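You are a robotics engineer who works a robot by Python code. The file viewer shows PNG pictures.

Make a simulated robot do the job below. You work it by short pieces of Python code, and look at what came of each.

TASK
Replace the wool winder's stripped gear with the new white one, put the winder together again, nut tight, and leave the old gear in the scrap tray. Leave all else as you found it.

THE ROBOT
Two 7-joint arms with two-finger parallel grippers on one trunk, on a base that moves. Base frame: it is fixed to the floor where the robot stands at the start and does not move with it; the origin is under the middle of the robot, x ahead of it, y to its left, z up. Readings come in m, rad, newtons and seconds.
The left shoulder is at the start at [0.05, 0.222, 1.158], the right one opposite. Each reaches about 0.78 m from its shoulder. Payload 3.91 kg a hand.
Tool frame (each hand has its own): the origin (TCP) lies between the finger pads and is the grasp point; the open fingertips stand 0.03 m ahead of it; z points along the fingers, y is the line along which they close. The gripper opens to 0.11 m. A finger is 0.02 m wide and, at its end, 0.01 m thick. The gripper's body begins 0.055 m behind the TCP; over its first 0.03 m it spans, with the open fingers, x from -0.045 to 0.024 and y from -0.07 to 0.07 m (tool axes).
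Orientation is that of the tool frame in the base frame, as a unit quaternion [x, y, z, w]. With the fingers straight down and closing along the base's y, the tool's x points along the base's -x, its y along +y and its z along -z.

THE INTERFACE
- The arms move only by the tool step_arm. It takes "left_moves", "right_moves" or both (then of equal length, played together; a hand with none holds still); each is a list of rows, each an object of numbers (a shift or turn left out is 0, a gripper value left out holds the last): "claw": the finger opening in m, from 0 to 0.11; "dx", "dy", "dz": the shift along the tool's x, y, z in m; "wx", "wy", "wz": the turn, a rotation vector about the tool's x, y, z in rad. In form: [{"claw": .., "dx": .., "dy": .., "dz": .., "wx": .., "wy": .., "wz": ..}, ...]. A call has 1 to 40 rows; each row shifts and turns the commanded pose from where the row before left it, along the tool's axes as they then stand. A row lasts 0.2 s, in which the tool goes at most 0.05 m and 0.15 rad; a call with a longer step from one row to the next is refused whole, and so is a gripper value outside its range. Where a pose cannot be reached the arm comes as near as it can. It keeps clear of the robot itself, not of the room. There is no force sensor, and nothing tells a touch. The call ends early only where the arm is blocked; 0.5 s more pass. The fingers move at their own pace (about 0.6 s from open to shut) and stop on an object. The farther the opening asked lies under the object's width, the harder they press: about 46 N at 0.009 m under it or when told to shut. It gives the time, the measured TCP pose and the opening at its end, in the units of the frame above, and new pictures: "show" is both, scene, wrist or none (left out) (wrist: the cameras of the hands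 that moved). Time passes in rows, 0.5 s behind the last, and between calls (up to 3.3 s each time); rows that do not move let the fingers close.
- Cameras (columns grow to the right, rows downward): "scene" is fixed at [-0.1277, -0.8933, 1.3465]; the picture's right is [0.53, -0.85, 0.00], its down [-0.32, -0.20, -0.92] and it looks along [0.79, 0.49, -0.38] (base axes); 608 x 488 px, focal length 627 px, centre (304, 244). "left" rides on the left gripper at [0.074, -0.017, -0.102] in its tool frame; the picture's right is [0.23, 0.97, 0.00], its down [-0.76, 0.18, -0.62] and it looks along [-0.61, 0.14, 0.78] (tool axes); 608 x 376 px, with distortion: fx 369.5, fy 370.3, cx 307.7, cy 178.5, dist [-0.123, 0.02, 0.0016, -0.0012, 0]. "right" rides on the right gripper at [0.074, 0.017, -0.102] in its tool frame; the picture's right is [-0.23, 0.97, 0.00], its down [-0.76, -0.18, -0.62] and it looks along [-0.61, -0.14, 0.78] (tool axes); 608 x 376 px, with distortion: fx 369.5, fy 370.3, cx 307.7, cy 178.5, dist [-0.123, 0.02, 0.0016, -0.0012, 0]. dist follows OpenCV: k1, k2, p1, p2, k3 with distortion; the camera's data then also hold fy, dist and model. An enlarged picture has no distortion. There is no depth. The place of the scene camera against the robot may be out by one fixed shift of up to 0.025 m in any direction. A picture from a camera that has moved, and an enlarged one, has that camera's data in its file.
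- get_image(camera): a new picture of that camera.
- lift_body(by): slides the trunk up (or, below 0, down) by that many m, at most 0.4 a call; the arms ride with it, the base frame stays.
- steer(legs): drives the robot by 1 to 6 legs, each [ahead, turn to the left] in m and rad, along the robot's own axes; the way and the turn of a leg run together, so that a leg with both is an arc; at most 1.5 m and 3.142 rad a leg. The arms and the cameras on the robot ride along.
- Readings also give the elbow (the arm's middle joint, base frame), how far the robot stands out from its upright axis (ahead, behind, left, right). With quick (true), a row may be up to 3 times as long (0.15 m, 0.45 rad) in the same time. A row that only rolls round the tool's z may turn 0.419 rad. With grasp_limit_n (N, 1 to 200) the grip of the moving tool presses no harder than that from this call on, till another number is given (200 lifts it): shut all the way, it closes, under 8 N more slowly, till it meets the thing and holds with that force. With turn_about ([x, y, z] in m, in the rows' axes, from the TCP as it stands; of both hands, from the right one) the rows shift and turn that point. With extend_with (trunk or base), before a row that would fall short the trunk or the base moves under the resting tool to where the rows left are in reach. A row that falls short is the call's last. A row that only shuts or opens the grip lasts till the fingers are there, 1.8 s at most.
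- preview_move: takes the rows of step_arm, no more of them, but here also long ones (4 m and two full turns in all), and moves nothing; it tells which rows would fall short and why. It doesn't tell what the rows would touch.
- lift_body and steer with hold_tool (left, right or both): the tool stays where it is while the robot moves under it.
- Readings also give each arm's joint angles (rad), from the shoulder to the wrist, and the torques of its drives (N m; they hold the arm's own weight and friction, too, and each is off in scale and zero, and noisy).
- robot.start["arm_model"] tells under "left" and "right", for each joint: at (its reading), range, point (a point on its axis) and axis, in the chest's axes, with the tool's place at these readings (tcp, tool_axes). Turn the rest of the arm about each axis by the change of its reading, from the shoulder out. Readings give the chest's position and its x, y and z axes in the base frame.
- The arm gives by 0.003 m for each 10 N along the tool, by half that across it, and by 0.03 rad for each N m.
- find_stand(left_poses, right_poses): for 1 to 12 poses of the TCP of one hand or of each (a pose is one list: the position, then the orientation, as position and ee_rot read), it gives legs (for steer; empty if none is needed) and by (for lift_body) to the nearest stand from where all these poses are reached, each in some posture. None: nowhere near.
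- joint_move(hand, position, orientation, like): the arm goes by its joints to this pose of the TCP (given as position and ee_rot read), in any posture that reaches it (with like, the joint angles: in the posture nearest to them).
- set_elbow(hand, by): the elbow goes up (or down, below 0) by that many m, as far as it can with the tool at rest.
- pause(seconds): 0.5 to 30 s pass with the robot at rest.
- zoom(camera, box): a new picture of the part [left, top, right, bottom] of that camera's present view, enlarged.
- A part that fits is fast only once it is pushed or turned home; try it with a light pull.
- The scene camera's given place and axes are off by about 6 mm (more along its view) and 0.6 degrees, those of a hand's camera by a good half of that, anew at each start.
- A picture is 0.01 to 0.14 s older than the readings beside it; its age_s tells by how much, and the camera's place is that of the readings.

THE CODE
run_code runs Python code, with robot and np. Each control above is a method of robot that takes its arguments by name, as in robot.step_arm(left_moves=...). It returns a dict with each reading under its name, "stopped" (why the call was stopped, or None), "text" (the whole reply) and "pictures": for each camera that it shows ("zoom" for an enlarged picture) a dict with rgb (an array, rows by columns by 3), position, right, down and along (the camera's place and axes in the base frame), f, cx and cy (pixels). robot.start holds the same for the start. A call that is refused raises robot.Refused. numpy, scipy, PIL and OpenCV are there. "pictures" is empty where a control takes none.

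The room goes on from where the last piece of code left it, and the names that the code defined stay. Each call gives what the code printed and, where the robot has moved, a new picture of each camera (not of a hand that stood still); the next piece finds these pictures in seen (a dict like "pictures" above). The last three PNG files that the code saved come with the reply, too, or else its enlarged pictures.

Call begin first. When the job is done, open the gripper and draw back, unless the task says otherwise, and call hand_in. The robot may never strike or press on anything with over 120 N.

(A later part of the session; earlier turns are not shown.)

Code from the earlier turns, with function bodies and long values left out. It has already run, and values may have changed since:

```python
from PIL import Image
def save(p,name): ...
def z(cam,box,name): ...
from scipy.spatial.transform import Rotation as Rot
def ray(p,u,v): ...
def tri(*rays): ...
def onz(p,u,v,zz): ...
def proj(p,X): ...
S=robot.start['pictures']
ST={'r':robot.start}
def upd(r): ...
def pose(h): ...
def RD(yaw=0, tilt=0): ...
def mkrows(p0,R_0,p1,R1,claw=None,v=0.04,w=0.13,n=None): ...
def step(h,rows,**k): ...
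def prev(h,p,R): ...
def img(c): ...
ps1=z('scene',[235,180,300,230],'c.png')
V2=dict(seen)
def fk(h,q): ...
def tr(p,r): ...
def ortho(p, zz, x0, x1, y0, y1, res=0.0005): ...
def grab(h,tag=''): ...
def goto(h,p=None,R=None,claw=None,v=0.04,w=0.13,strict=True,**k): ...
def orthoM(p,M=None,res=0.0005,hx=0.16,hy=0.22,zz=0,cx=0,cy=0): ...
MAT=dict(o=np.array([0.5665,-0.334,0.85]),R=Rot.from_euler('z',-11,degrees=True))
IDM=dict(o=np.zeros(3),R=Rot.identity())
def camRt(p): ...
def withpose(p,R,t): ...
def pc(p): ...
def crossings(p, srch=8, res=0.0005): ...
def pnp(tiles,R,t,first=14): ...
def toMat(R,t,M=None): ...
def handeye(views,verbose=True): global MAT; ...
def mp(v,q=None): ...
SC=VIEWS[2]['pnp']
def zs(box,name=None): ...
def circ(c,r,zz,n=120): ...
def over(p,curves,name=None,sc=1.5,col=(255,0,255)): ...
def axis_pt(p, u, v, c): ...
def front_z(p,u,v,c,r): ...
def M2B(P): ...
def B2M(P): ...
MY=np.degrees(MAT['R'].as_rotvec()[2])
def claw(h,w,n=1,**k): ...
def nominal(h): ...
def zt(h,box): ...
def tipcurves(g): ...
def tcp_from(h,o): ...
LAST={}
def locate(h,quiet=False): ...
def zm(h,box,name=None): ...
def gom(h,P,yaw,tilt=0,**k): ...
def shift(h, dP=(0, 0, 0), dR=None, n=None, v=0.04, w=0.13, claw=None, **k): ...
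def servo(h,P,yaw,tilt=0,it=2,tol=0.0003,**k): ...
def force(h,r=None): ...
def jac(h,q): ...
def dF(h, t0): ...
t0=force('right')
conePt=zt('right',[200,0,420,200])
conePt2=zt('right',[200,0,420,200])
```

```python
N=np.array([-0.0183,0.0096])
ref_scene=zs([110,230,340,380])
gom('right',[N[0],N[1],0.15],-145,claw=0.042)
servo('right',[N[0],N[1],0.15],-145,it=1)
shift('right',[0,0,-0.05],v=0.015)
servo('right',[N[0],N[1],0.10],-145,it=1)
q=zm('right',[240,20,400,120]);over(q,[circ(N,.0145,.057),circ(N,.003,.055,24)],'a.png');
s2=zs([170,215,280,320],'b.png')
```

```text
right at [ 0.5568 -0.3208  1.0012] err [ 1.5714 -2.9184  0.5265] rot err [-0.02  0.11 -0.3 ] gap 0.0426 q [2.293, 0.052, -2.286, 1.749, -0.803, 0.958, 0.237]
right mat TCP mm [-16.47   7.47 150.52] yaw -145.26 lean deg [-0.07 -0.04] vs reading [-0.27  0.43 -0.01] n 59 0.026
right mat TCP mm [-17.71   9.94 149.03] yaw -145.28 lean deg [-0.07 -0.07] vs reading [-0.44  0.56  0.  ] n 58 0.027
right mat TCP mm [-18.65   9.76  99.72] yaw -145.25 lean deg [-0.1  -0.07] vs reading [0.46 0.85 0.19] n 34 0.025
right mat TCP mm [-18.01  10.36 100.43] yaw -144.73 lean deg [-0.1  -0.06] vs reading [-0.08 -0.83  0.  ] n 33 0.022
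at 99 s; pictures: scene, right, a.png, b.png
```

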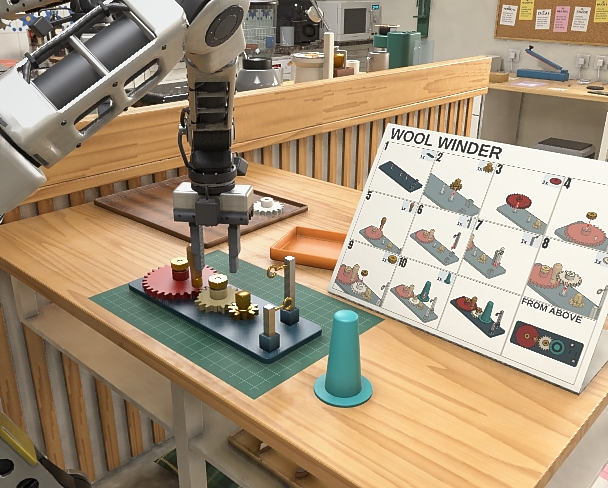

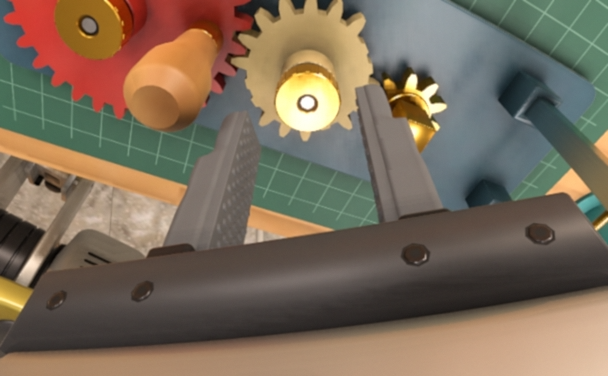

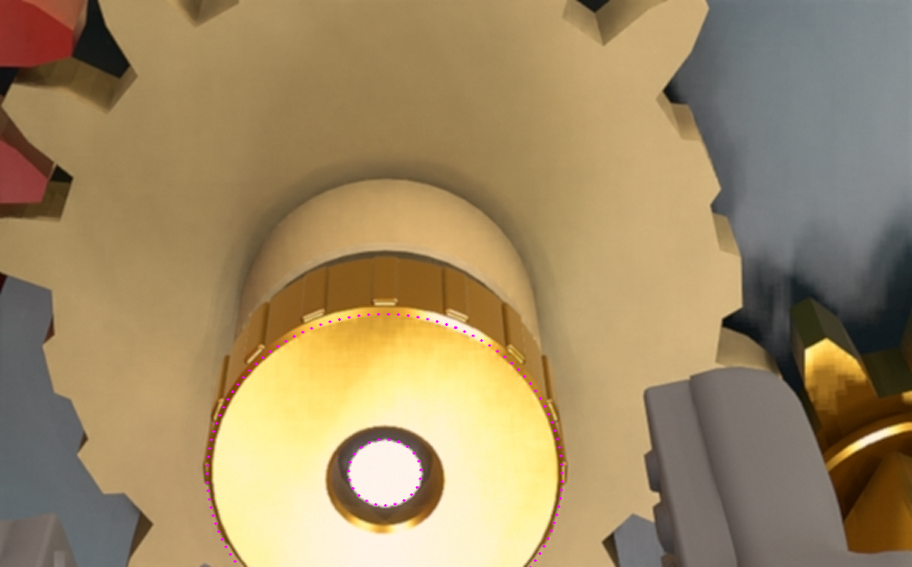

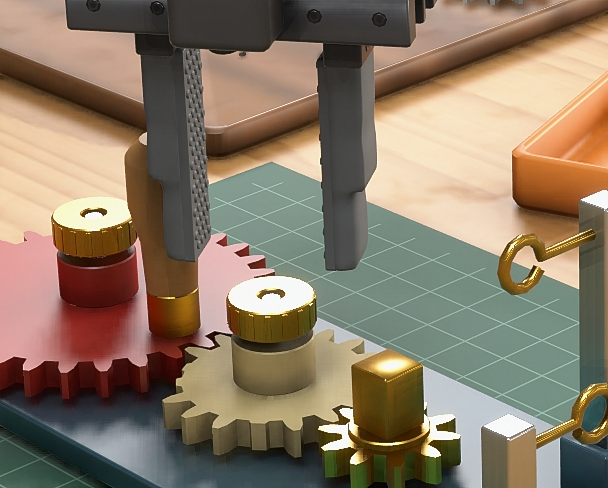

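```python
shift('right',[-0.0002,-0.0006,-0.026],v=0.01)
locate('right');t0=force('right')
claw('right',0.0);locate('right');print(force('right'),dF('right',t0))
nut0=zt('right',[240,60,400,160]);save(nut0,'a.png')
def roll(h,deg,rate=8,dz=0,**k):
    # deg>0: counter-clockwise from above
    n=int(np.ceil(abs(deg)/rate));return step(h,[dict(wz=-np.radians(deg)/n,dz=-dz/n)]*n,**k)
for i in range(3):
    r=roll('right',8,4);print(force('right'),r['right_finger_gap']);locate('right')
save(zt('right',[240,60,400,160]),'b.png')
s2=zs([110,230,340,380]);Image.fromarray((s2['rgb']//2+ref_scene['rgb']//2)).save('c.png')
```

```text
right mat TCP mm [-18.14   8.67  74.69] yaw -144.79 lean deg [-0.18 -0.04] vs reading [ 0.14 -0.71 -0.64] n 17 0.012
right gap 0.0275
no grid; reading only
right mat TCP mm [-18.68   9.81  75.43] yaw -144.72 lean deg [ 0. -0.] vs reading [ 0. -0. -0.] n 0 0
[ 9.45  1.56  4.89 -2.29 -0.05  0.07 -0.06] [ 1.3 -0.  -1.3]
[10.06  1.82  4.86 -2.92 -0.56  0.16 -0.17] 0.0275
right mat TCP mm [-17.91   9.55  74.81] yaw -137.24 lean deg [-0.24 -0.06] vs reading [-0.25 -1.28 -1.02] n 20 0.017
[ 9.03  0.98  4.71 -1.79 -0.51  0.06 -0.25] 0.0274
right mat TCP mm [-17.73   9.86  74.81] yaw -129.79 lean deg [-0.19 -0.1 ] vs reading [-0.22 -1.3  -1.02] n 27 0.023
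[ 8.92  1.08  4.19 -1.06 -0.26  0.44 -0.17] 0.0274
right mat TCP mm [-17.85   9.86  74.85] yaw -121.62 lean deg [-0.07 -0.02] vs reading [-0.24 -1.28 -0.98] n 34 0.02
at 102 s; pictures: scene, right, a.png, b.png, c.png
```

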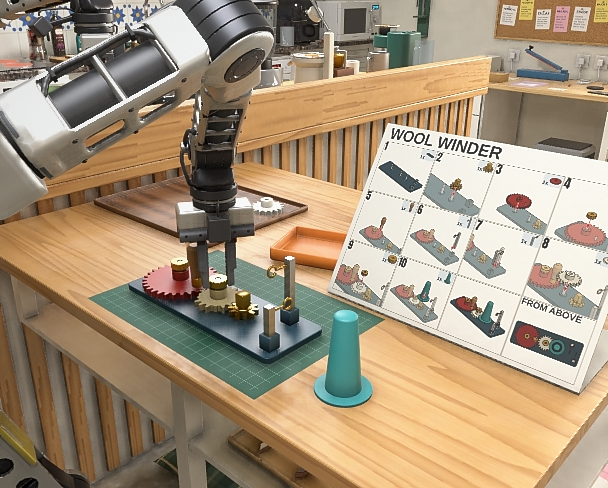

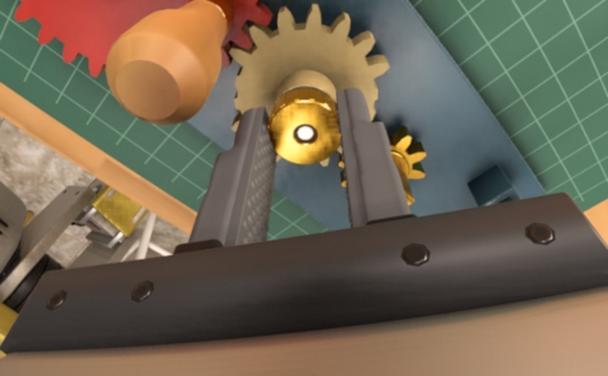

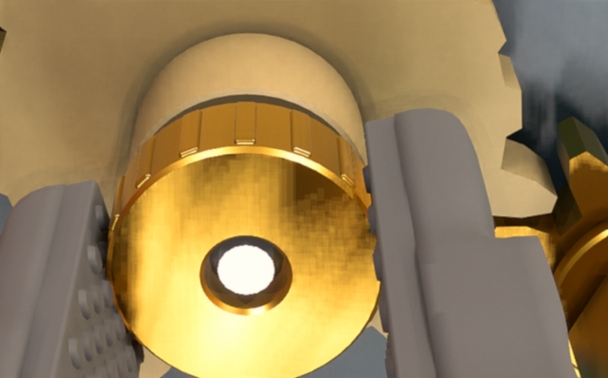

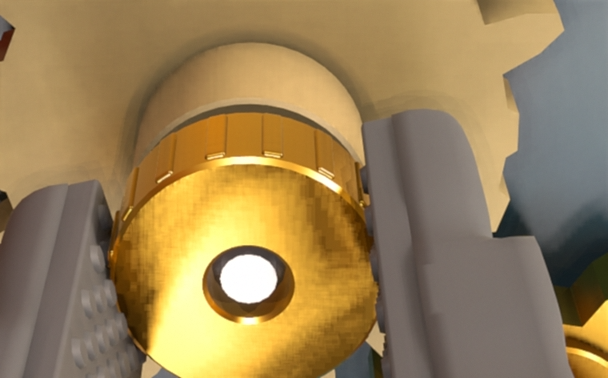

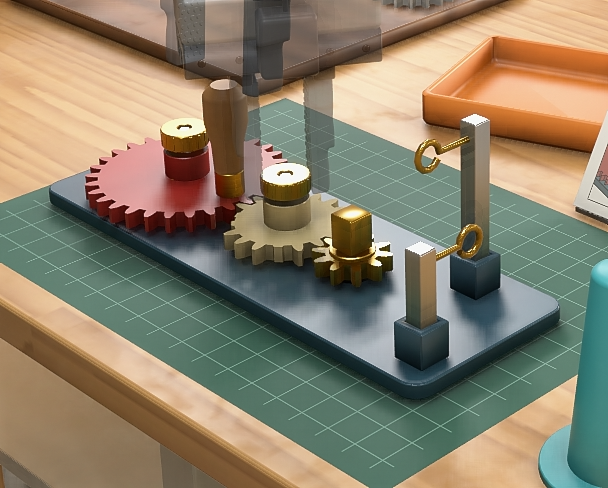

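```python
def strip(h,n=None):
    q=zt(h,[240,60,400,160]);return q
ims=[]
for i in range(6):
    r=roll('right',7,4);print(force('right'),r['right_finger_gap']);locate('right');ims.append(strip('right')['rgb'][40:340,60:460])
Image.fromarray(np.vstack([np.hstack(ims[:3]),np.hstack(ims[3:])])).save('a.png')
```

```text
[ 8.6   0.85  4.77 -1.05 -0.19  0.19 -0.14] 0.0274
right mat TCP mm [-17.89   9.9   74.87] yaw -114.23 lean deg [-0.09 -0.06] vs reading [-0.26 -1.34 -1.06] n 38 0.02
[ 8.6   1.03  4.26 -0.78  0.01  0.5  -0.07] 0.0274
right mat TCP mm [-17.93   9.91  74.89] yaw -106.63 lean deg [-0.04 -0.03] vs reading [-0.2  -1.32 -1.03] n 43 0.024
[ 8.74  1.15  4.15 -0.77 -0.08  0.55 -0.07] 0.0274
right mat TCP mm [-17.98   9.92  74.92] yaw -100.09 lean deg [-0.03 -0.03] vs reading [-0.25 -1.3  -1.01] n 46 0.025
[ 8.27  1.15  3.4  -1.06 -0.25  0.45 -0.08] 0.0274
right mat TCP mm [-17.97   9.94  74.94] yaw -92.88 lean deg [-0.06 -0.03] vs reading [-0.14 -1.26 -0.99] n 42 0.025
[ 9.19  1.25  4.57 -1.75 -0.46  0.25 -0.08] 0.0274
right mat TCP mm [-17.96   9.98  74.97] yaw -85.92 lean deg [-0.12 -0.06] vs reading [-0.13 -1.23 -1.06] n 48 0.024
[ 8.55  1.39  3.27 -1.1  -0.41  0.5  -0.08] 0.0274
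right mat TCP mm [-18.01   9.97  75.  ] yaw -79.01 lean deg [-0.06 -0.04] vs reading [-0.09 -1.21 -1.03] n 50 0.024
at 106 s; pictures: scene, right, a.png
```

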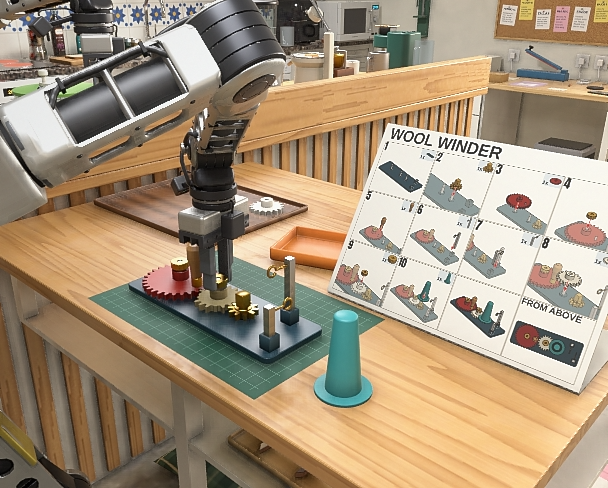

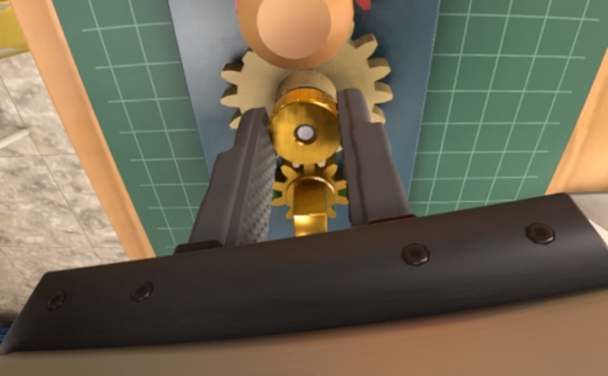

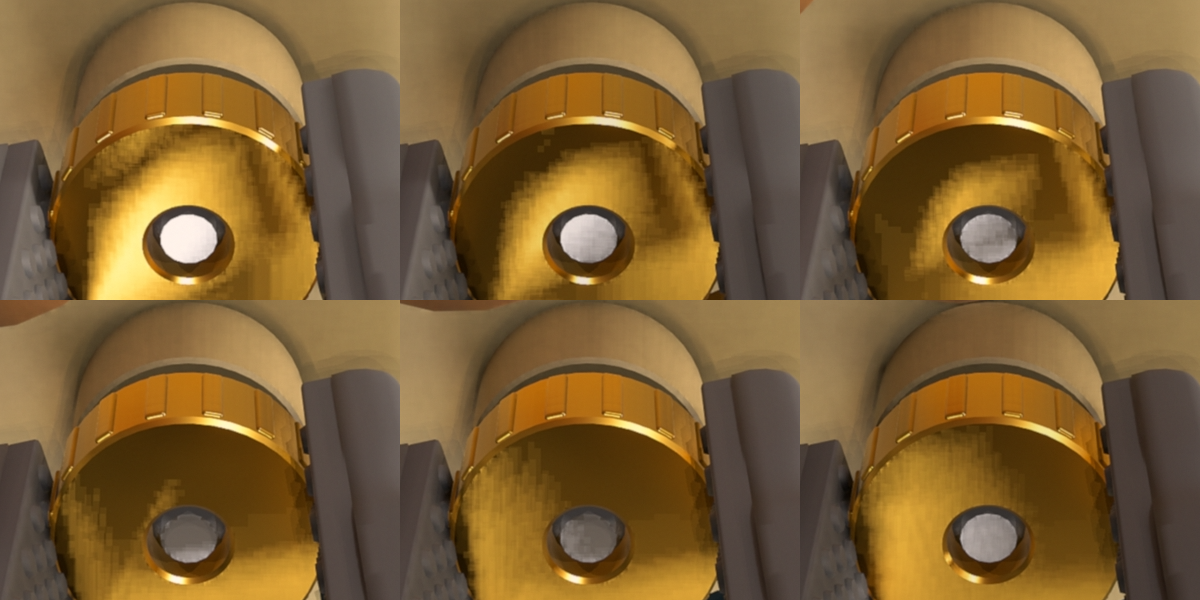

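```python
NUT_TURN=54.7
r=roll('right',79,10,dz=0.0003);NUT_TURN+=79;print(force('right'),r['right_finger_gap']);locate('right')
save(strip('right'),'a.png');zs([170,215,280,320],'b.png');
```

```text
[ 8.63  0.6   4.88 -1.17 -0.37  0.16 -0.08] 0.0274
right mat TCP mm [-18.56   9.73  75.19] yaw 0.12 lean deg [ 0.12 -0.05] vs reading [ 0.51 -0.01 -1.04] n 16 0.017
at 108 s; pictures: scene, right, a.png, b.png
```

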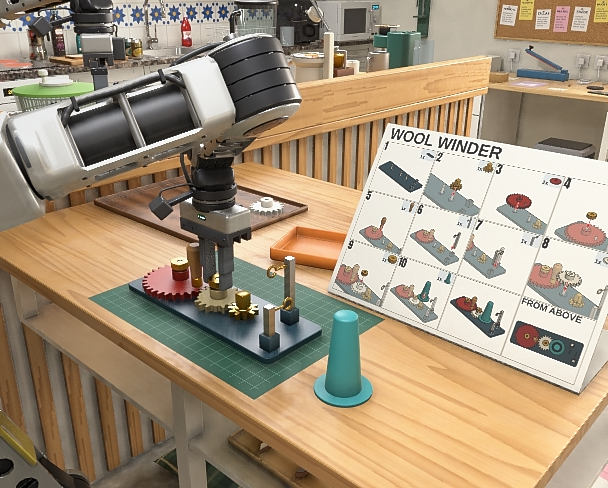

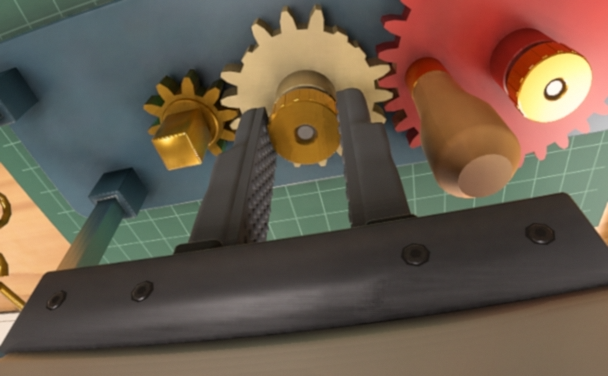

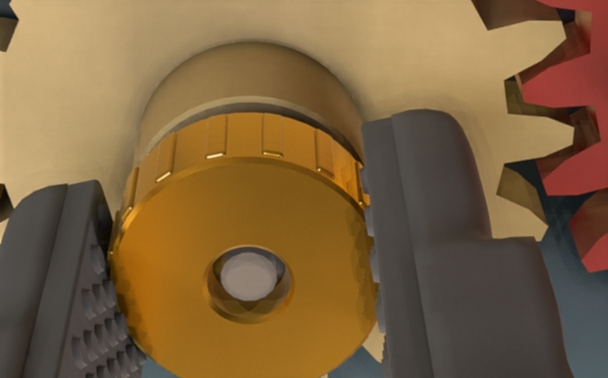

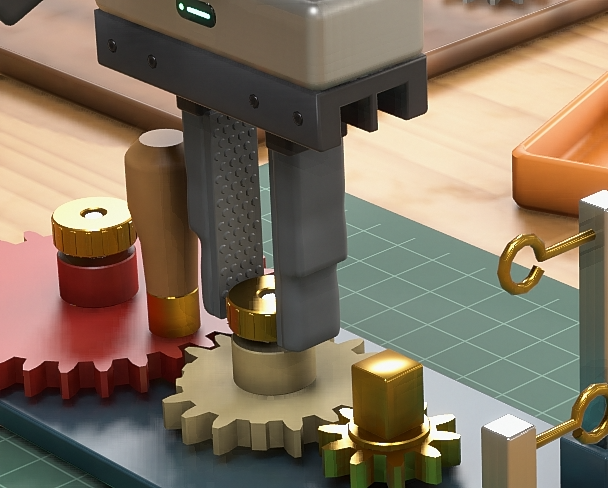

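```python
def yaw_of(R):
    xa=R.apply([1,0,0]);return np.degrees(np.arctan2(-xa[1],-xa[0]))
def pulltest(h,d=0.0025):
    p0,_=locate(h,True);t0=force(h)
    shift(h,[0,0,d]);p1,_=locate(h,True);f=dF(h,t0)
    print('pull: rose mm',round((p1[2]-p0[2])*1000,2),'F',f)
    return p1[2]-p0[2]
print(pulltest('right'));shift('right',[0,0,-0.0025])
claw('right',0.038);locate('right')
r=roll('right',-270,15);print(r['right_joint angles'])
servo('right',[N[0],N[1],0.0752],-270,it=1)
claw('right',0.0);locate('right')
for i in range(3):
    r=roll('right',90,12,dz=0.0004);NUT_TURN+=90;print(NUT_TURN,force('right'),r['right_finger_gap']);locate('right')
pulltest('right')
save(strip('right'),'a.png');zs([170,215,280,320],'b.png');
```

```text
pull: rose mm 0.01 F [-2.9  0.6  6.8]
9.954587579602547e-06
right gap 0.0384
no grid; reading only
right mat TCP mm [-18.74   9.09  73.33] yaw 0.26 lean deg [ 0.01 -0.11] vs reading [-0.  0.  0.] n 0 0
[2.131, -0.005, -2.358, 1.754, -0.967, 0.808, 2.529]
right mat TCP mm [-18.16   9.53  73.76] yaw 89.91 lean deg [0.22 0.12] vs reading [-0.76  0.49 -0.96] n 43 0.025
right mat TCP mm [-17.96   9.57  74.88] yaw 90.44 lean deg [-0.2  -0.26] vs reading [-0.   -0.18 -0.35] n 42 0.021
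right gap 0.0272
right mat TCP mm [-18.11   9.67  74.82] yaw 90.47 lean deg [-0.23 -0.27] vs reading [-0.04 -0.16 -0.31] n 45 0.025
223.7 [12.17  0.99  7.94 -1.68  0.01  0.17  0.  ] 0.0272
right mat TCP mm [-17.8    9.55  75.14] yaw -179.63 lean deg [-0.47 -0.18] vs reading [ 0.08 -0.32 -0.39] n 19 0.012
313.7 [12.97  0.59  9.94 -1.85 -0.04  0.12 -0.03] 0.0272
right mat TCP mm [-17.89   9.63  75.59] yaw -89.54 lean deg [-0.23 -0.05] vs reading [-0.23  0.33 -0.34] n 45 0.025
403.7 [11.92  0.24  9.9  -1.29 -0.27  0.16 -0.07] 0.0272
right mat TCP mm [-18.21   9.78  75.82] yaw 0.32 lean deg [ 0.05 -0.18] vs reading [-0.37  0.62 -0.4 ] n 16 0.019
pull: rose mm 0.0 F [-1.5 -0.7  8.5]
at 122 s; pictures: scene, a.png, b.png
```

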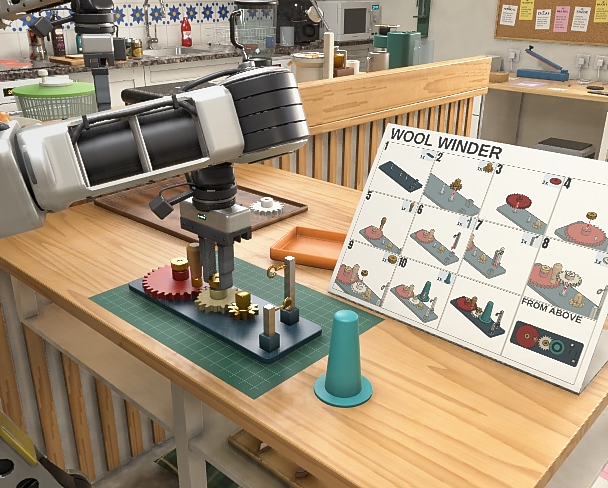

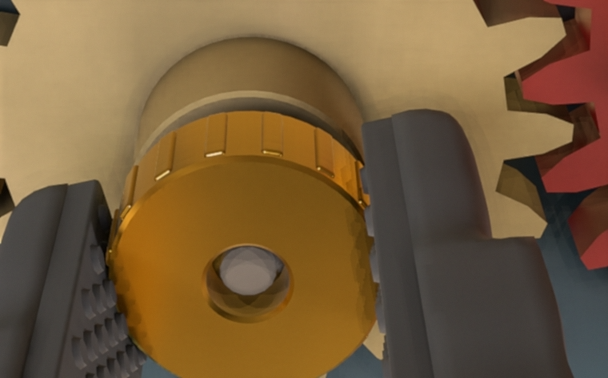

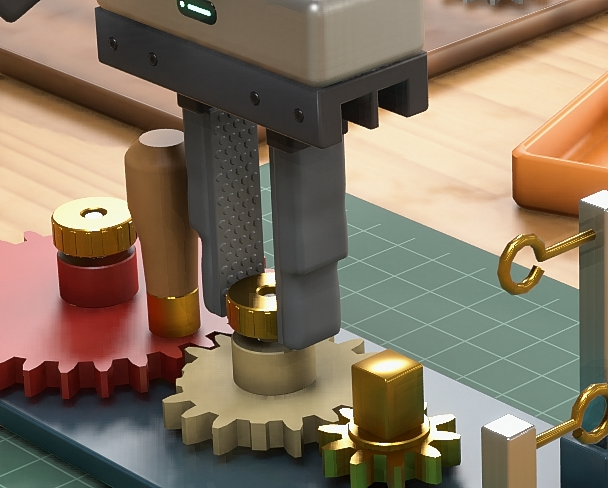

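```python
shift('right',[0,0,-0.0025])
PITCH=0.00135
def zgrip(): return 0.0745+PITCH*NUT_TURN/360
def unscrew_stroke():
    global NUT_TURN
    claw('right',0.038)
    r=roll('right',-270,15)
    servo('right',[N[0],N[1],zgrip()],-270,it=1,tol=0.0005)
    claw('right',0.0)
    for i in range(3):
        r=roll('right',90,12,dz=PITCH/4);NUT_TURN+=90;print(NUT_TURN,force('right'),r['right_finger_gap']);locate('right')
        if pulltest('right')>0.001: return True
        shift('right',[0,0,-0.0025])
    return False
for k in range(2):
    free=unscrew_stroke()
    if free:break
print(free)
save(strip('right'),'a.png');zs([170,215,280,320],'b.png');
```

```text
right gap 0.0381
right mat TCP mm [-18.34   9.54  77.16] yaw 90.24 lean deg [-0.16  0.01] vs reading [-0.78  0.74  0.53] n 44 0.023
right mat TCP mm [-18.51  10.03  76.29] yaw 90.28 lean deg [-0.19 -0.02] vs reading [-0.86  0.73  0.47] n 43 0.022
right gap 0.0275
493.7 [ 9.07  0.46  5.89 -1.09 -0.16 -0.02 -0.06] 0.0275
right mat TCP mm [-18.34   9.54  76.57] yaw -179.95 lean deg [-0.21 -0.13] vs reading [-0.74  0.53  0.44] n 19 0.014
pull: rose mm 0.02 F [-1.5 -0.6  8.5]
583.7 [ 9.24 -0.22  6.59 -0.8  -0.21 -0.1  -0.06] 0.0275
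right mat TCP mm [-17.98   9.25  76.85] yaw -89.65 lean deg [-0.01 -0.13] vs reading [-0.65  0.6   0.52] n 44 0.024
pull: rose mm 0.01 F [-2.  -1.   9.2]
673.7 [ 9.08 -0.99  6.68 -0.5   0.07 -0.02 -0.07] 0.0275
right mat TCP mm [-17.87   9.78  77.07] yaw -0.0 lean deg [ 0.2  -0.13] vs reading [-0.78  0.78  0.44] n 16 0.019
pull: rose mm 0.01 F [-2.6 -1.6  9.9]
right gap 0.0384
right mat TCP mm [-18.31   9.52  75.81] yaw 89.95 lean deg [0.04 0.07] vs reading [-0.3  -0.01  0.28] n 44 0.025
right mat TCP mm [-17.57  10.03  76.85] yaw 90.01 lean deg [0.02 0.07] vs reading [-1.08  1.01 -0.07] n 45 0.023
right gap 0.0271
763.7 [ 9.78  0.72  6.68 -1.3  -0.15  0.05 -0.07] 0.0271
right mat TCP mm [-18.49   9.48  77.2 ] yaw -179.65 lean deg [-0.11 -0.02] vs reading [-0.31 -1.45  0.57] n 19 0.012
pull: rose mm 0.0 F [-1.  -0.3  8. ]
853.7 [ 9.64 -0.02  7.32 -0.82 -0.01  0.   -0.07] 0.0271
right mat TCP mm [-18.01   9.12  77.51] yaw -89.74 lean deg [ 0.06 -0.08] vs reading [-0.24  0.25 -0.21] n 44 0.025
pull: rose mm 0.01 F [-1.4 -0.7  8.7]
943.7 [ 8.97  0.26  6.    0.27  0.07  0.28 -0.07] 0.0271
right mat TCP mm [-17.78   9.76  77.73] yaw 0.24 lean deg [ 0.26 -0.11] vs reading [-0.34  0.52 -0.3 ] n 16 0.017
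pull: rose mm 0.0 F [-1.8 -0.7  8.3]
False
at 151 s; pictures: scene, a.png, b.png
```

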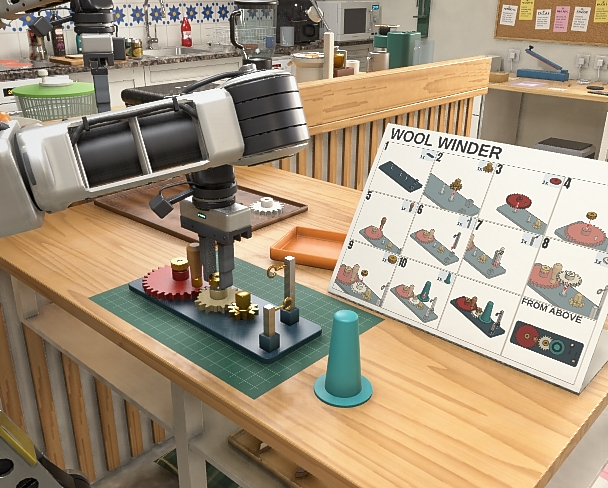

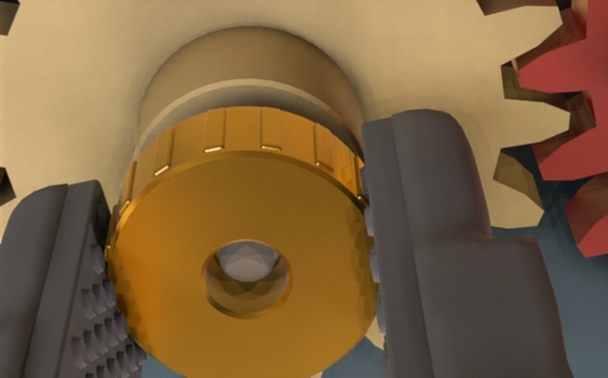

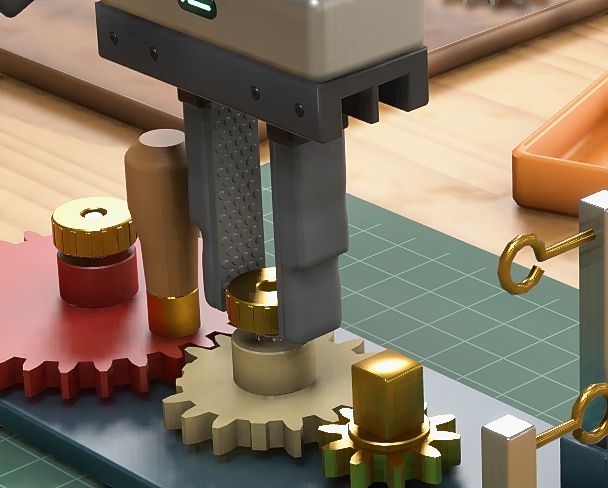

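```python
PITCH=0.00125
for k in range(3):
    free=unscrew_stroke()
    if free:break
print(free)
save(strip('right'),'a.png');zs([170,215,280,320],'b.png');
```

```text
right gap 0.0383
right mat TCP mm [-18.42   9.77  77.04] yaw 90.09 lean deg [-0.1  -0.03] vs reading [ 0.33 -0.44  0.22] n 44 0.025
right mat TCP mm [-18.56   9.83  77.06] yaw 89.98 lean deg [-0.1  -0.07] vs reading [ 0.29 -0.36  0.23] n 45 0.024
right gap 0.0274
1033.7 [11.07  1.7   6.9  -2.48 -0.57  0.28 -0.08] 0.0274
right mat TCP mm [-18.33   9.46  77.5 ] yaw -179.47 lean deg [-0.03 -0.03] vs reading [ 0.39 -0.54  0.27] n 19 0.014
pull: rose mm -0.01 F [-1.6 -0.8  6.3]
1123.7 [10.13  0.37  7.32 -0.71 -0.2  -0.05 -0.08] 0.0274
right mat TCP mm [-17.98   9.33  77.81] yaw -89.79 lean deg [-0.05 -0.14] vs reading [-0.66  0.17 -0.21] n 44 0.026
pull: rose mm 0.01 F [ 0.9 -1.5  4.7]
1213.7 [ 9.9  -0.16  7.6  -0.49 -0.08  0.03 -0.08] 0.0274
right mat TCP mm [-17.98   9.73  78.05] yaw 0.15 lean deg [ 0.23 -0.01] vs reading [-0.83  0.43 -0.28] n 16 0.017
pull: rose mm 0.01 F [-1.6 -1.   6.9]
right gap 0.0384
right mat TCP mm [-18.42   9.71  77.4 ] yaw 90.11 lean deg [0.05 0.14] vs reading [-0.86  0.39 -0.23] n 45 0.024
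right mat TCP mm [-18.56   9.35  78.33] yaw 90.17 lean deg [0.01 0.06] vs reading [-0.95  0.35 -0.2 ] n 45 0.022
right gap 0.0275
1303.7 [10.32  0.36  8.11 -1.07  0.17 -0.02 -0.06] 0.0275
right mat TCP mm [-17.57   9.6   78.87] yaw 179.96 lean deg [ 0.07 -0.28] vs reading [-0.24 -0.07 -0.66] n 19 0.015
pull: rose mm 0.02 F [-0.1  1.6  4.5]
1393.7 [10.61  1.33  7.01 -0.9  -0.16  0.56 -0.06] 0.0275
right mat TCP mm [-18.06  10.19  79.21] yaw -90.01 lean deg [ 0.1  -0.23] vs reading [-0.84 -0.52 -0.71] n 45 0.026
pull: rose mm 0.01 F [-1.6 -0.8  6.3]
1483.7 [ 9.95  0.26  7.51 -0.55 -0.15  0.12 -0.05] 0.0275
right mat TCP mm [-18.49   9.5   79.35] yaw -0.21 lean deg [ 0.15 -0.19] vs reading [-0.87 -0.11 -0.17] n 16 0.017
pull: rose mm 1.62 F [ 1.4 -1.2  1.5]
True
at 179 s; pictures: scene, right, a.png, b.png
```

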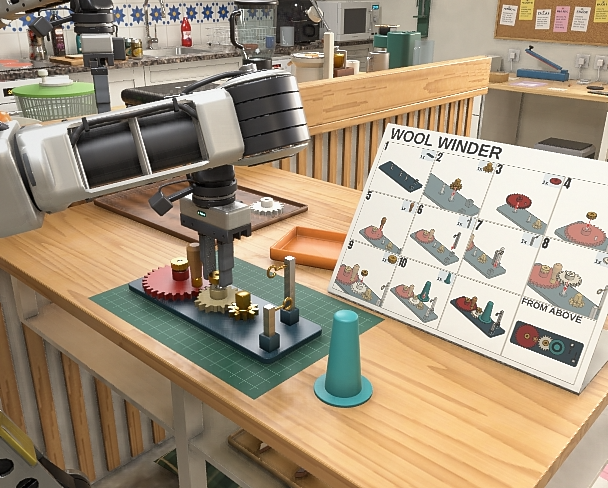

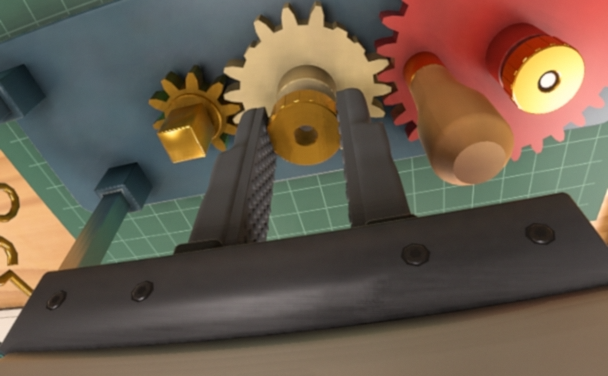

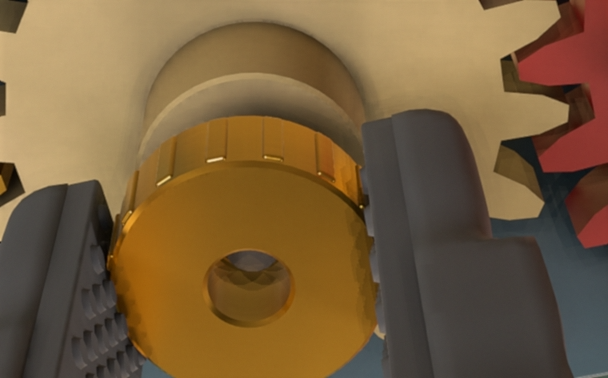

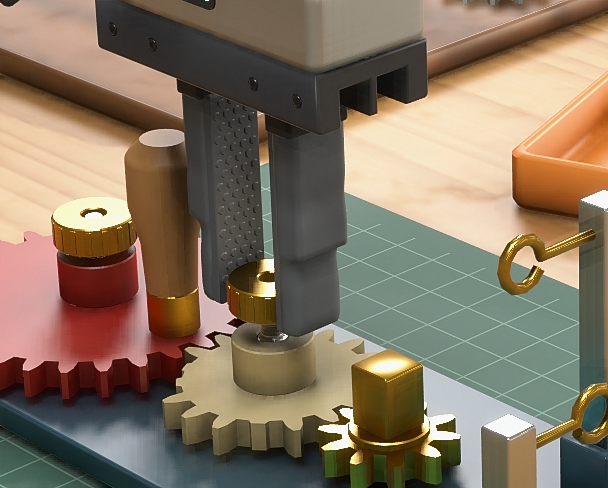

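```python
NUT_OFF=locate('right');nut_in_hand=strip('right')
shift('right',[0,0,0.014],v=0.003);locate('right')
shift('right',[0,0,0.05],v=0.012);locate('right')
save(strip('right'),'a.png');s3=zs([195,262,250,320],'b.png');
for n,(u,v) in {}.items():pass
```

```text
right mat TCP mm [-18.48   9.41  80.97] yaw -0.18 lean deg [ 0.02 -0.1 ] vs reading [-0.63  0.15 -1.55] n 17 0.02
right mat TCP mm [-18.08   9.15  96.07] yaw -0.28 lean deg [ 0.12 -0.19] vs reading [-0.44  0.46 -0.75] n 38 0.022
right mat TCP mm [-17.79   8.5  146.09] yaw -0.27 lean deg [ 0.08 -0.18] vs reading [-0.5   0.56 -0.13] n 80 0.032
at 182 s; pictures: scene, right, a.png, b.png
```

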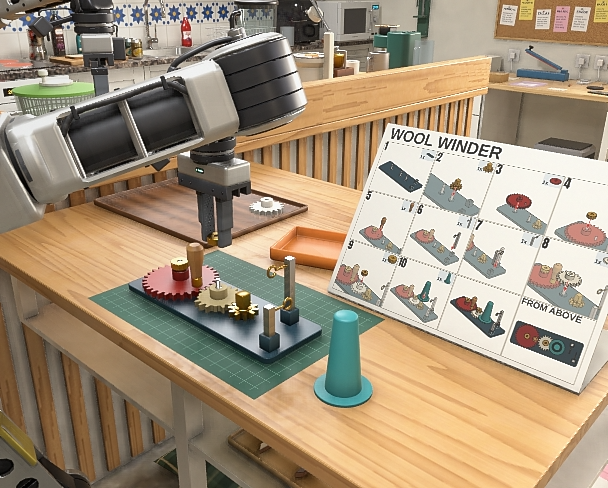

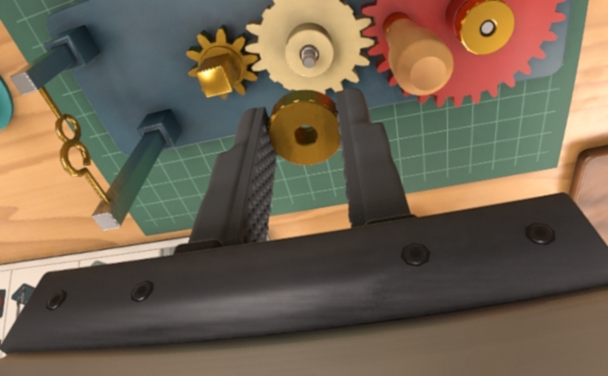

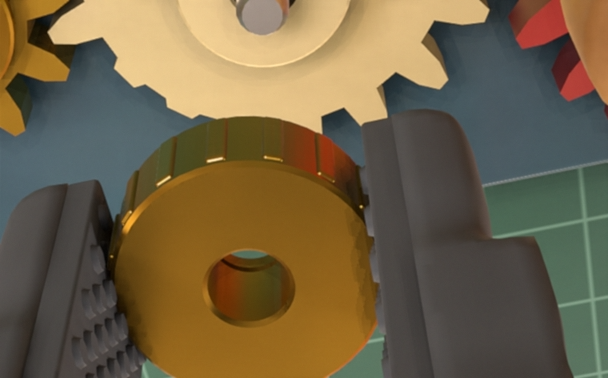

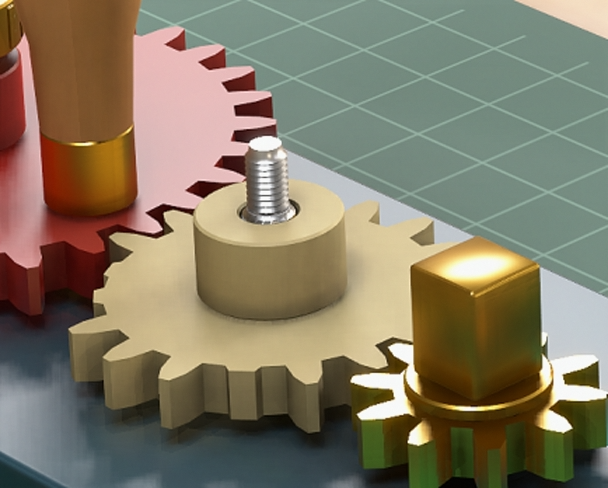

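```python
q=zm('right',[230,0,390,100]);old_or=orthoM(q,IDM,0.0002,0.05,0.09,0.0265,-0.0183,0.0096)
shift('right',[0,0,0.07],v=0.02)
gom('right',[-0.08,-0.26,0.22],0,v=0.03)
goto('left',[0.66,-0.20,1.10],RD(-35,-5))
locate('left');LA=withpose(img('left'),LAST['left']['R'],LAST['left']['t']);save(LA,'a.png')
goto('left',[0.74,-0.12,1.08],RD(-25,-5))
locate('left');LB=withpose(img('left'),LAST['left']['R'],LAST['left']['t']);save(LB,'b.png')
```

```text
right at [ 0.4406 -0.5682  1.0719] err [-2.4172  2.4654  1.2265] rot err [0.   0.   0.15] gap 0.0275 q [2.025, 1.051, -1.787, 1.862, -1.306, 1.681, -2.66]
left at [ 0.6599 -0.1974  1.0996] err [-0.1  2.6 -0.4] rot err [ 0.33  0.2  -0.19] gap 0.1097 q [2.307, 0.646, -2.065, 1.843, -1.087, 1.384, -2.224]
left mat TCP mm [ 62.1  147.92 248.41] yaw -24.14 lean deg [ 4.3  -1.66] vs reading [ 0.75  0.02 -0.52] n 92 0.013
left at [ 0.7423 -0.1212  1.0782] err [ 2.3 -1.2 -1.8] rot err [-0.15 -0.37  0.13] gap 0.1097 q [2.286, 0.864, -2.168, 1.759, -1.208, 1.415, -2.321]
no grid; reading only
left mat TCP mm [127.62 238.48 227.53] yaw -13.83 lean deg [ 5.24 -1.27] vs reading [0. 0. 0.] n 0 0
at 188 s; pictures: scene, right, left, a.png, b.png
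```

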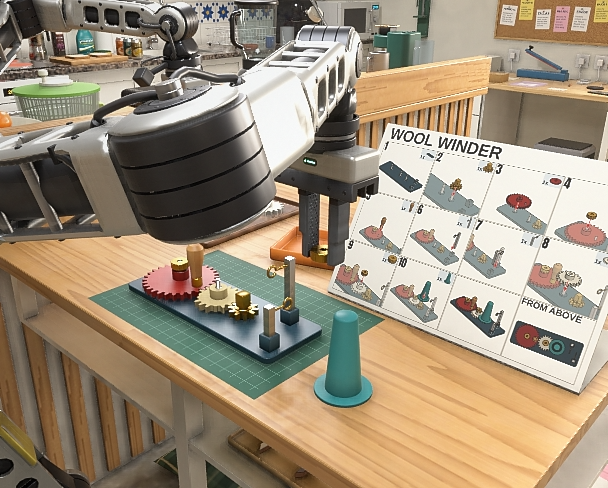

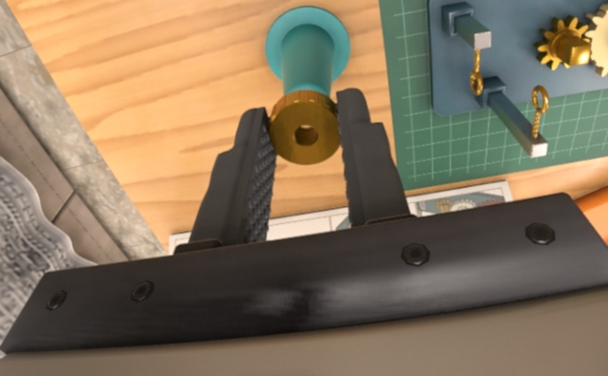

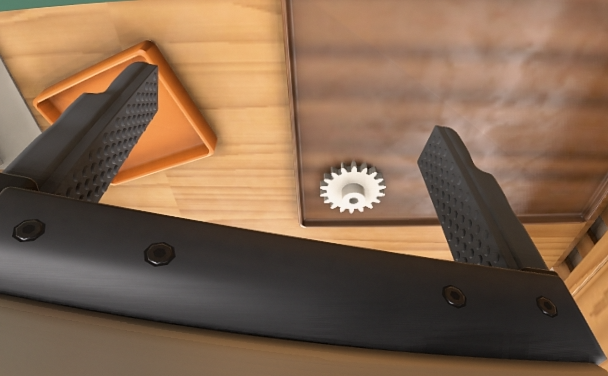

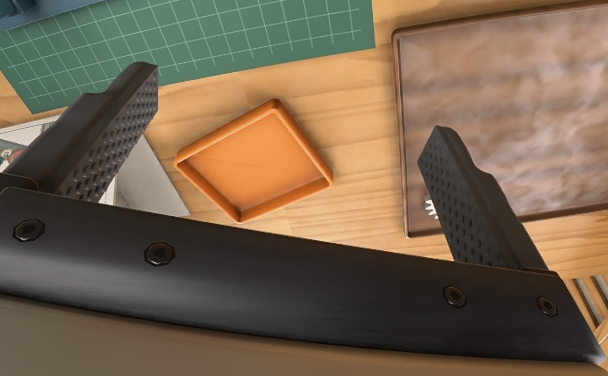

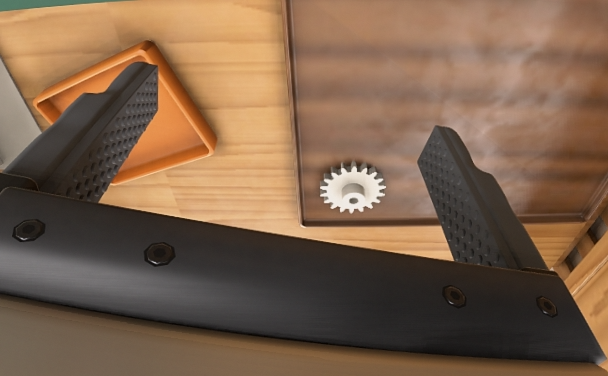

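```python
SS=withpose(pc(S['scene']),SC['R'],SC['t'])
print('t near-left',tri(ray(LA,276,104),ray(LB,149,46),ray(SS,271,246)))
print('t far-left',tri(ray(LA,332,182),ray(LB,214,152),ray(SS,297,227)))
print('t near-right',tri(ray(LA,175,163),ray(LB,34,104)))
print('far right',onz(LA,239,221,0.025))
wq=zm('left',[305,155,400,215],'a.png')
ps1m=withpose(pc(ps1),SC['R'],SC['t'])
print('white',tri(ray(LB,354,201),ray(ps1m,297,191)))
print('sheet',tri(ray(SS,388,124),ray(withpose(pc(V2['right']),*toMat(*camRt(V2['right']))),257,240)),onz(SS,328,292,0))
```

```text
t near-left (array([0.177 , 0.0952, 0.0219]), [0.0042, 0.0035, 0.006])
t far-left (array([0.2961, 0.1347, 0.0193]), [0.0029, 0.0016, 0.0015])
t near-right (array([ 0.2308, -0.0442,  0.02  ]), [0.0015, 0.0015])
far right [0.3365 0.0027 0.025 ]
white (array([0.3616, 0.2898, 0.0294]), [0.0003, 0.0003])
sheet (array([ 0.2644, -0.0808,  0.2432]), [0.0285, 0.0285]) [ 0.1494 -0.0753  0.    ]
at 188 s; pictures: a.png
```

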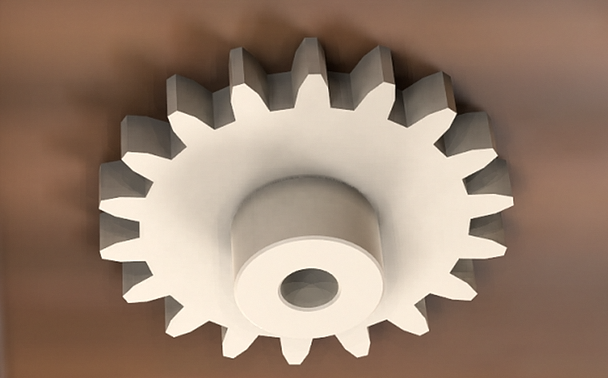

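```python
WG=np.array([0.3616,0.2898,0.0294])
def grasp_tcp(c,zline,yaw,tilt,e=0.003):
    # TCP such that the tip edge crosses the hub's axis at height zline, e from the finger's middle towards its low corner
    R=RD(yaw,tilt);return np.array([c[0],c[1],zline])-R.apply([e,0,0.029])
for t in (-15,-20,-25):
    print(t,'white');prev('left',M2B(grasp_tcp(WG,WG[2]-0.011,-5,t)),RD(MY-5,t))
    print(t,'tray');prev('left',M2B(grasp_tcp([0.258,0.05],0.018,-28,t)),RD(MY-28,t))
```

```text
-15 white
every row is in reach
-15 tray
every row is in reach
-20 white
every row is in reach
-20 tray
every row is in reach
-25 white
every row is in reach
-25 tray
every row is in reach
at 188 s; pictures: scene
```

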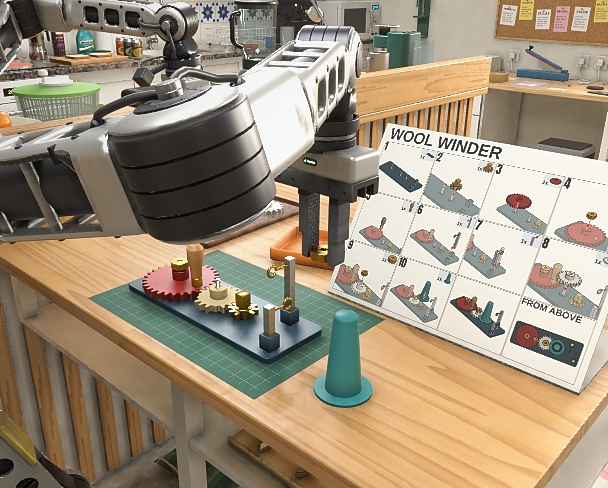

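```python
TILT=-18
G=grasp_tcp(N,0.031,0,TILT);print(G)
gom('left',[0.0,0.10,0.22],0,TILT,claw=0.04)
prev('left',M2B(G),RD(MY,TILT))
gom('left',G+[0,0,0.09],0,TILT)
servo('left',G+[0,0,0.09],0,TILT,it=1)
shift('left',[0,0,-0.055],v=0.012)
servo('left',G+[0,0,0.035],0,TILT,it=1)
q=zm('left',[220,20,400,130]);over(q,[circ(N,.014,.042),circ(N,.003,.055,24)],'a.png');
zs([160,215,280,325],'b.png');
```

```text
[-0.0244  0.0096  0.0595]
left at [ 0.5864 -0.2326  1.0723] err [-4.1099  0.0626  1.6265] rot err [ 0.12 -0.16 -0.09] gap 0.0397 q [2.379, 0.419, -2.054, 2.103, -1.281, 1.232, -1.333]
every row is in reach
left at [ 0.549  -0.3195  0.9991] err [-0.2335 -2.7887 -1.0812] rot err [ 0.15  0.18 -0.09] gap 0.0397 q [2.187, 0.061, -2.07, 1.897, -1.374, 1.129, -1.143]
left mat TCP mm [-24.55   7.77 148.94] yaw -0.02 lean deg [17.66  0.29] vs reading [-0.45  0.95  0.51] n 114 0.022
left mat TCP mm [-23.47  11.2  149.95] yaw 0.07 lean deg [17.29 -0.18] vs reading [ 0.13 -0.3  -0.77] n 116 0.024
left mat TCP mm [-21.52  12.58  94.25] yaw 0.07 lean deg [17.27 -0.16] vs reading [-0.27  0.51  0.82] n 68 0.021
left mat TCP mm [-23.96  10.06  94.97] yaw 0.12 lean deg [17.95 -0.14] vs reading [ 0.25 -1.52 -0.25] n 65 0.022
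at 193 s; pictures: scene, left, a.png, b.png
```

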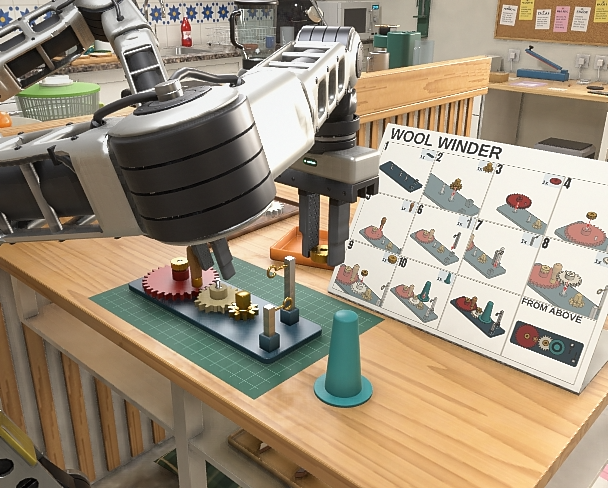

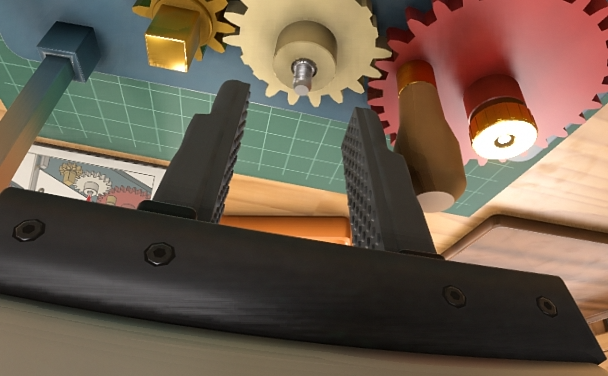

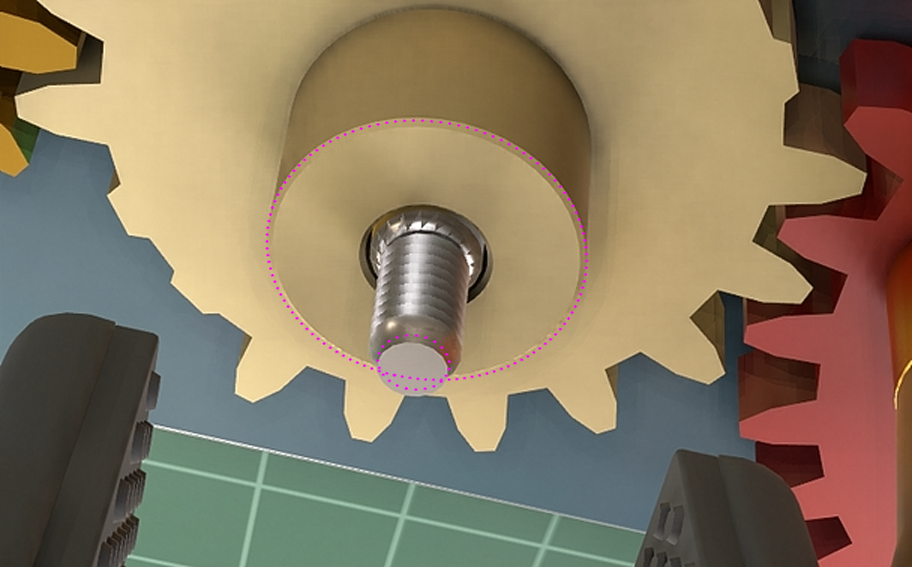

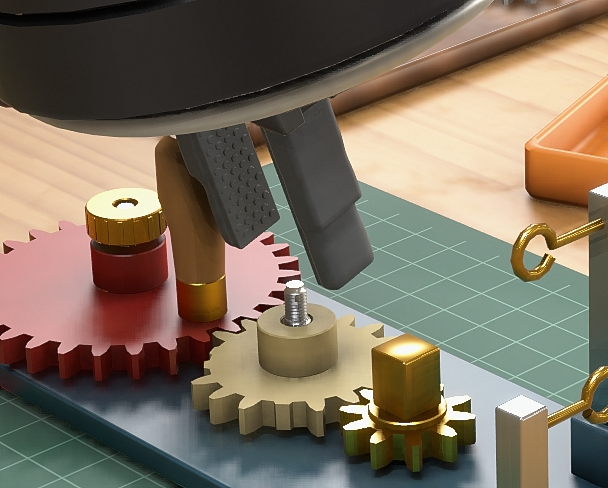

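```python
shift('right',[0,0,0.05])
def creep(h,P,yaw,tilt,stepz=0.01,tol=0.0006,maxit=12):
    for i in range(maxit):
        p,R=locate(h);d=np.array(P)-p;dR=RD(yaw,tilt)*R.inv()
        if np.linalg.norm(d)<tol:break
        assert np.linalg.norm(d[:2])<0.005
        d[2]=np.clip(d[2],-stepz,stepz)
        if np.linalg.norm(d)<0.002: d*=0.7
        shift(h,d,dR if dR.magnitude()>0.007 else None,v=0.004)
    return p,R
creep('left',G,0,TILT,maxit=8)
zs([170,235,270,325],'b.png');
```

```text
left mat TCP mm [-24.36   9.87  94.74] yaw 0.08 lean deg [17.95 -0.19] vs reading [ 0.1  -1.36 -0.28] n 65 0.022
left mat TCP mm [-24.26   9.56  84.28] yaw 0.06 lean deg [17.94 -0.17] vs reading [ 0.65  0.66 -0.15] n 58 0.022
left mat TCP mm [-24.29   9.28  74.57] yaw 0.08 lean deg [17.97 -0.19] vs reading [-0.8  -0.61  0.55] n 53 0.023
left mat TCP mm [-24.84   8.85  63.54] yaw 0.03 lean deg [17.94 -0.1 ] vs reading [-1.02  0.35  0.31] n 30 0.02
left mat TCP mm [-24.26  10.02  59.58] yaw 0.07 lean deg [18.   -0.19] vs reading [-0.56  0.07  0.95] n 30 0.018
at 198 s; pictures: scene, right, left, b.png
```

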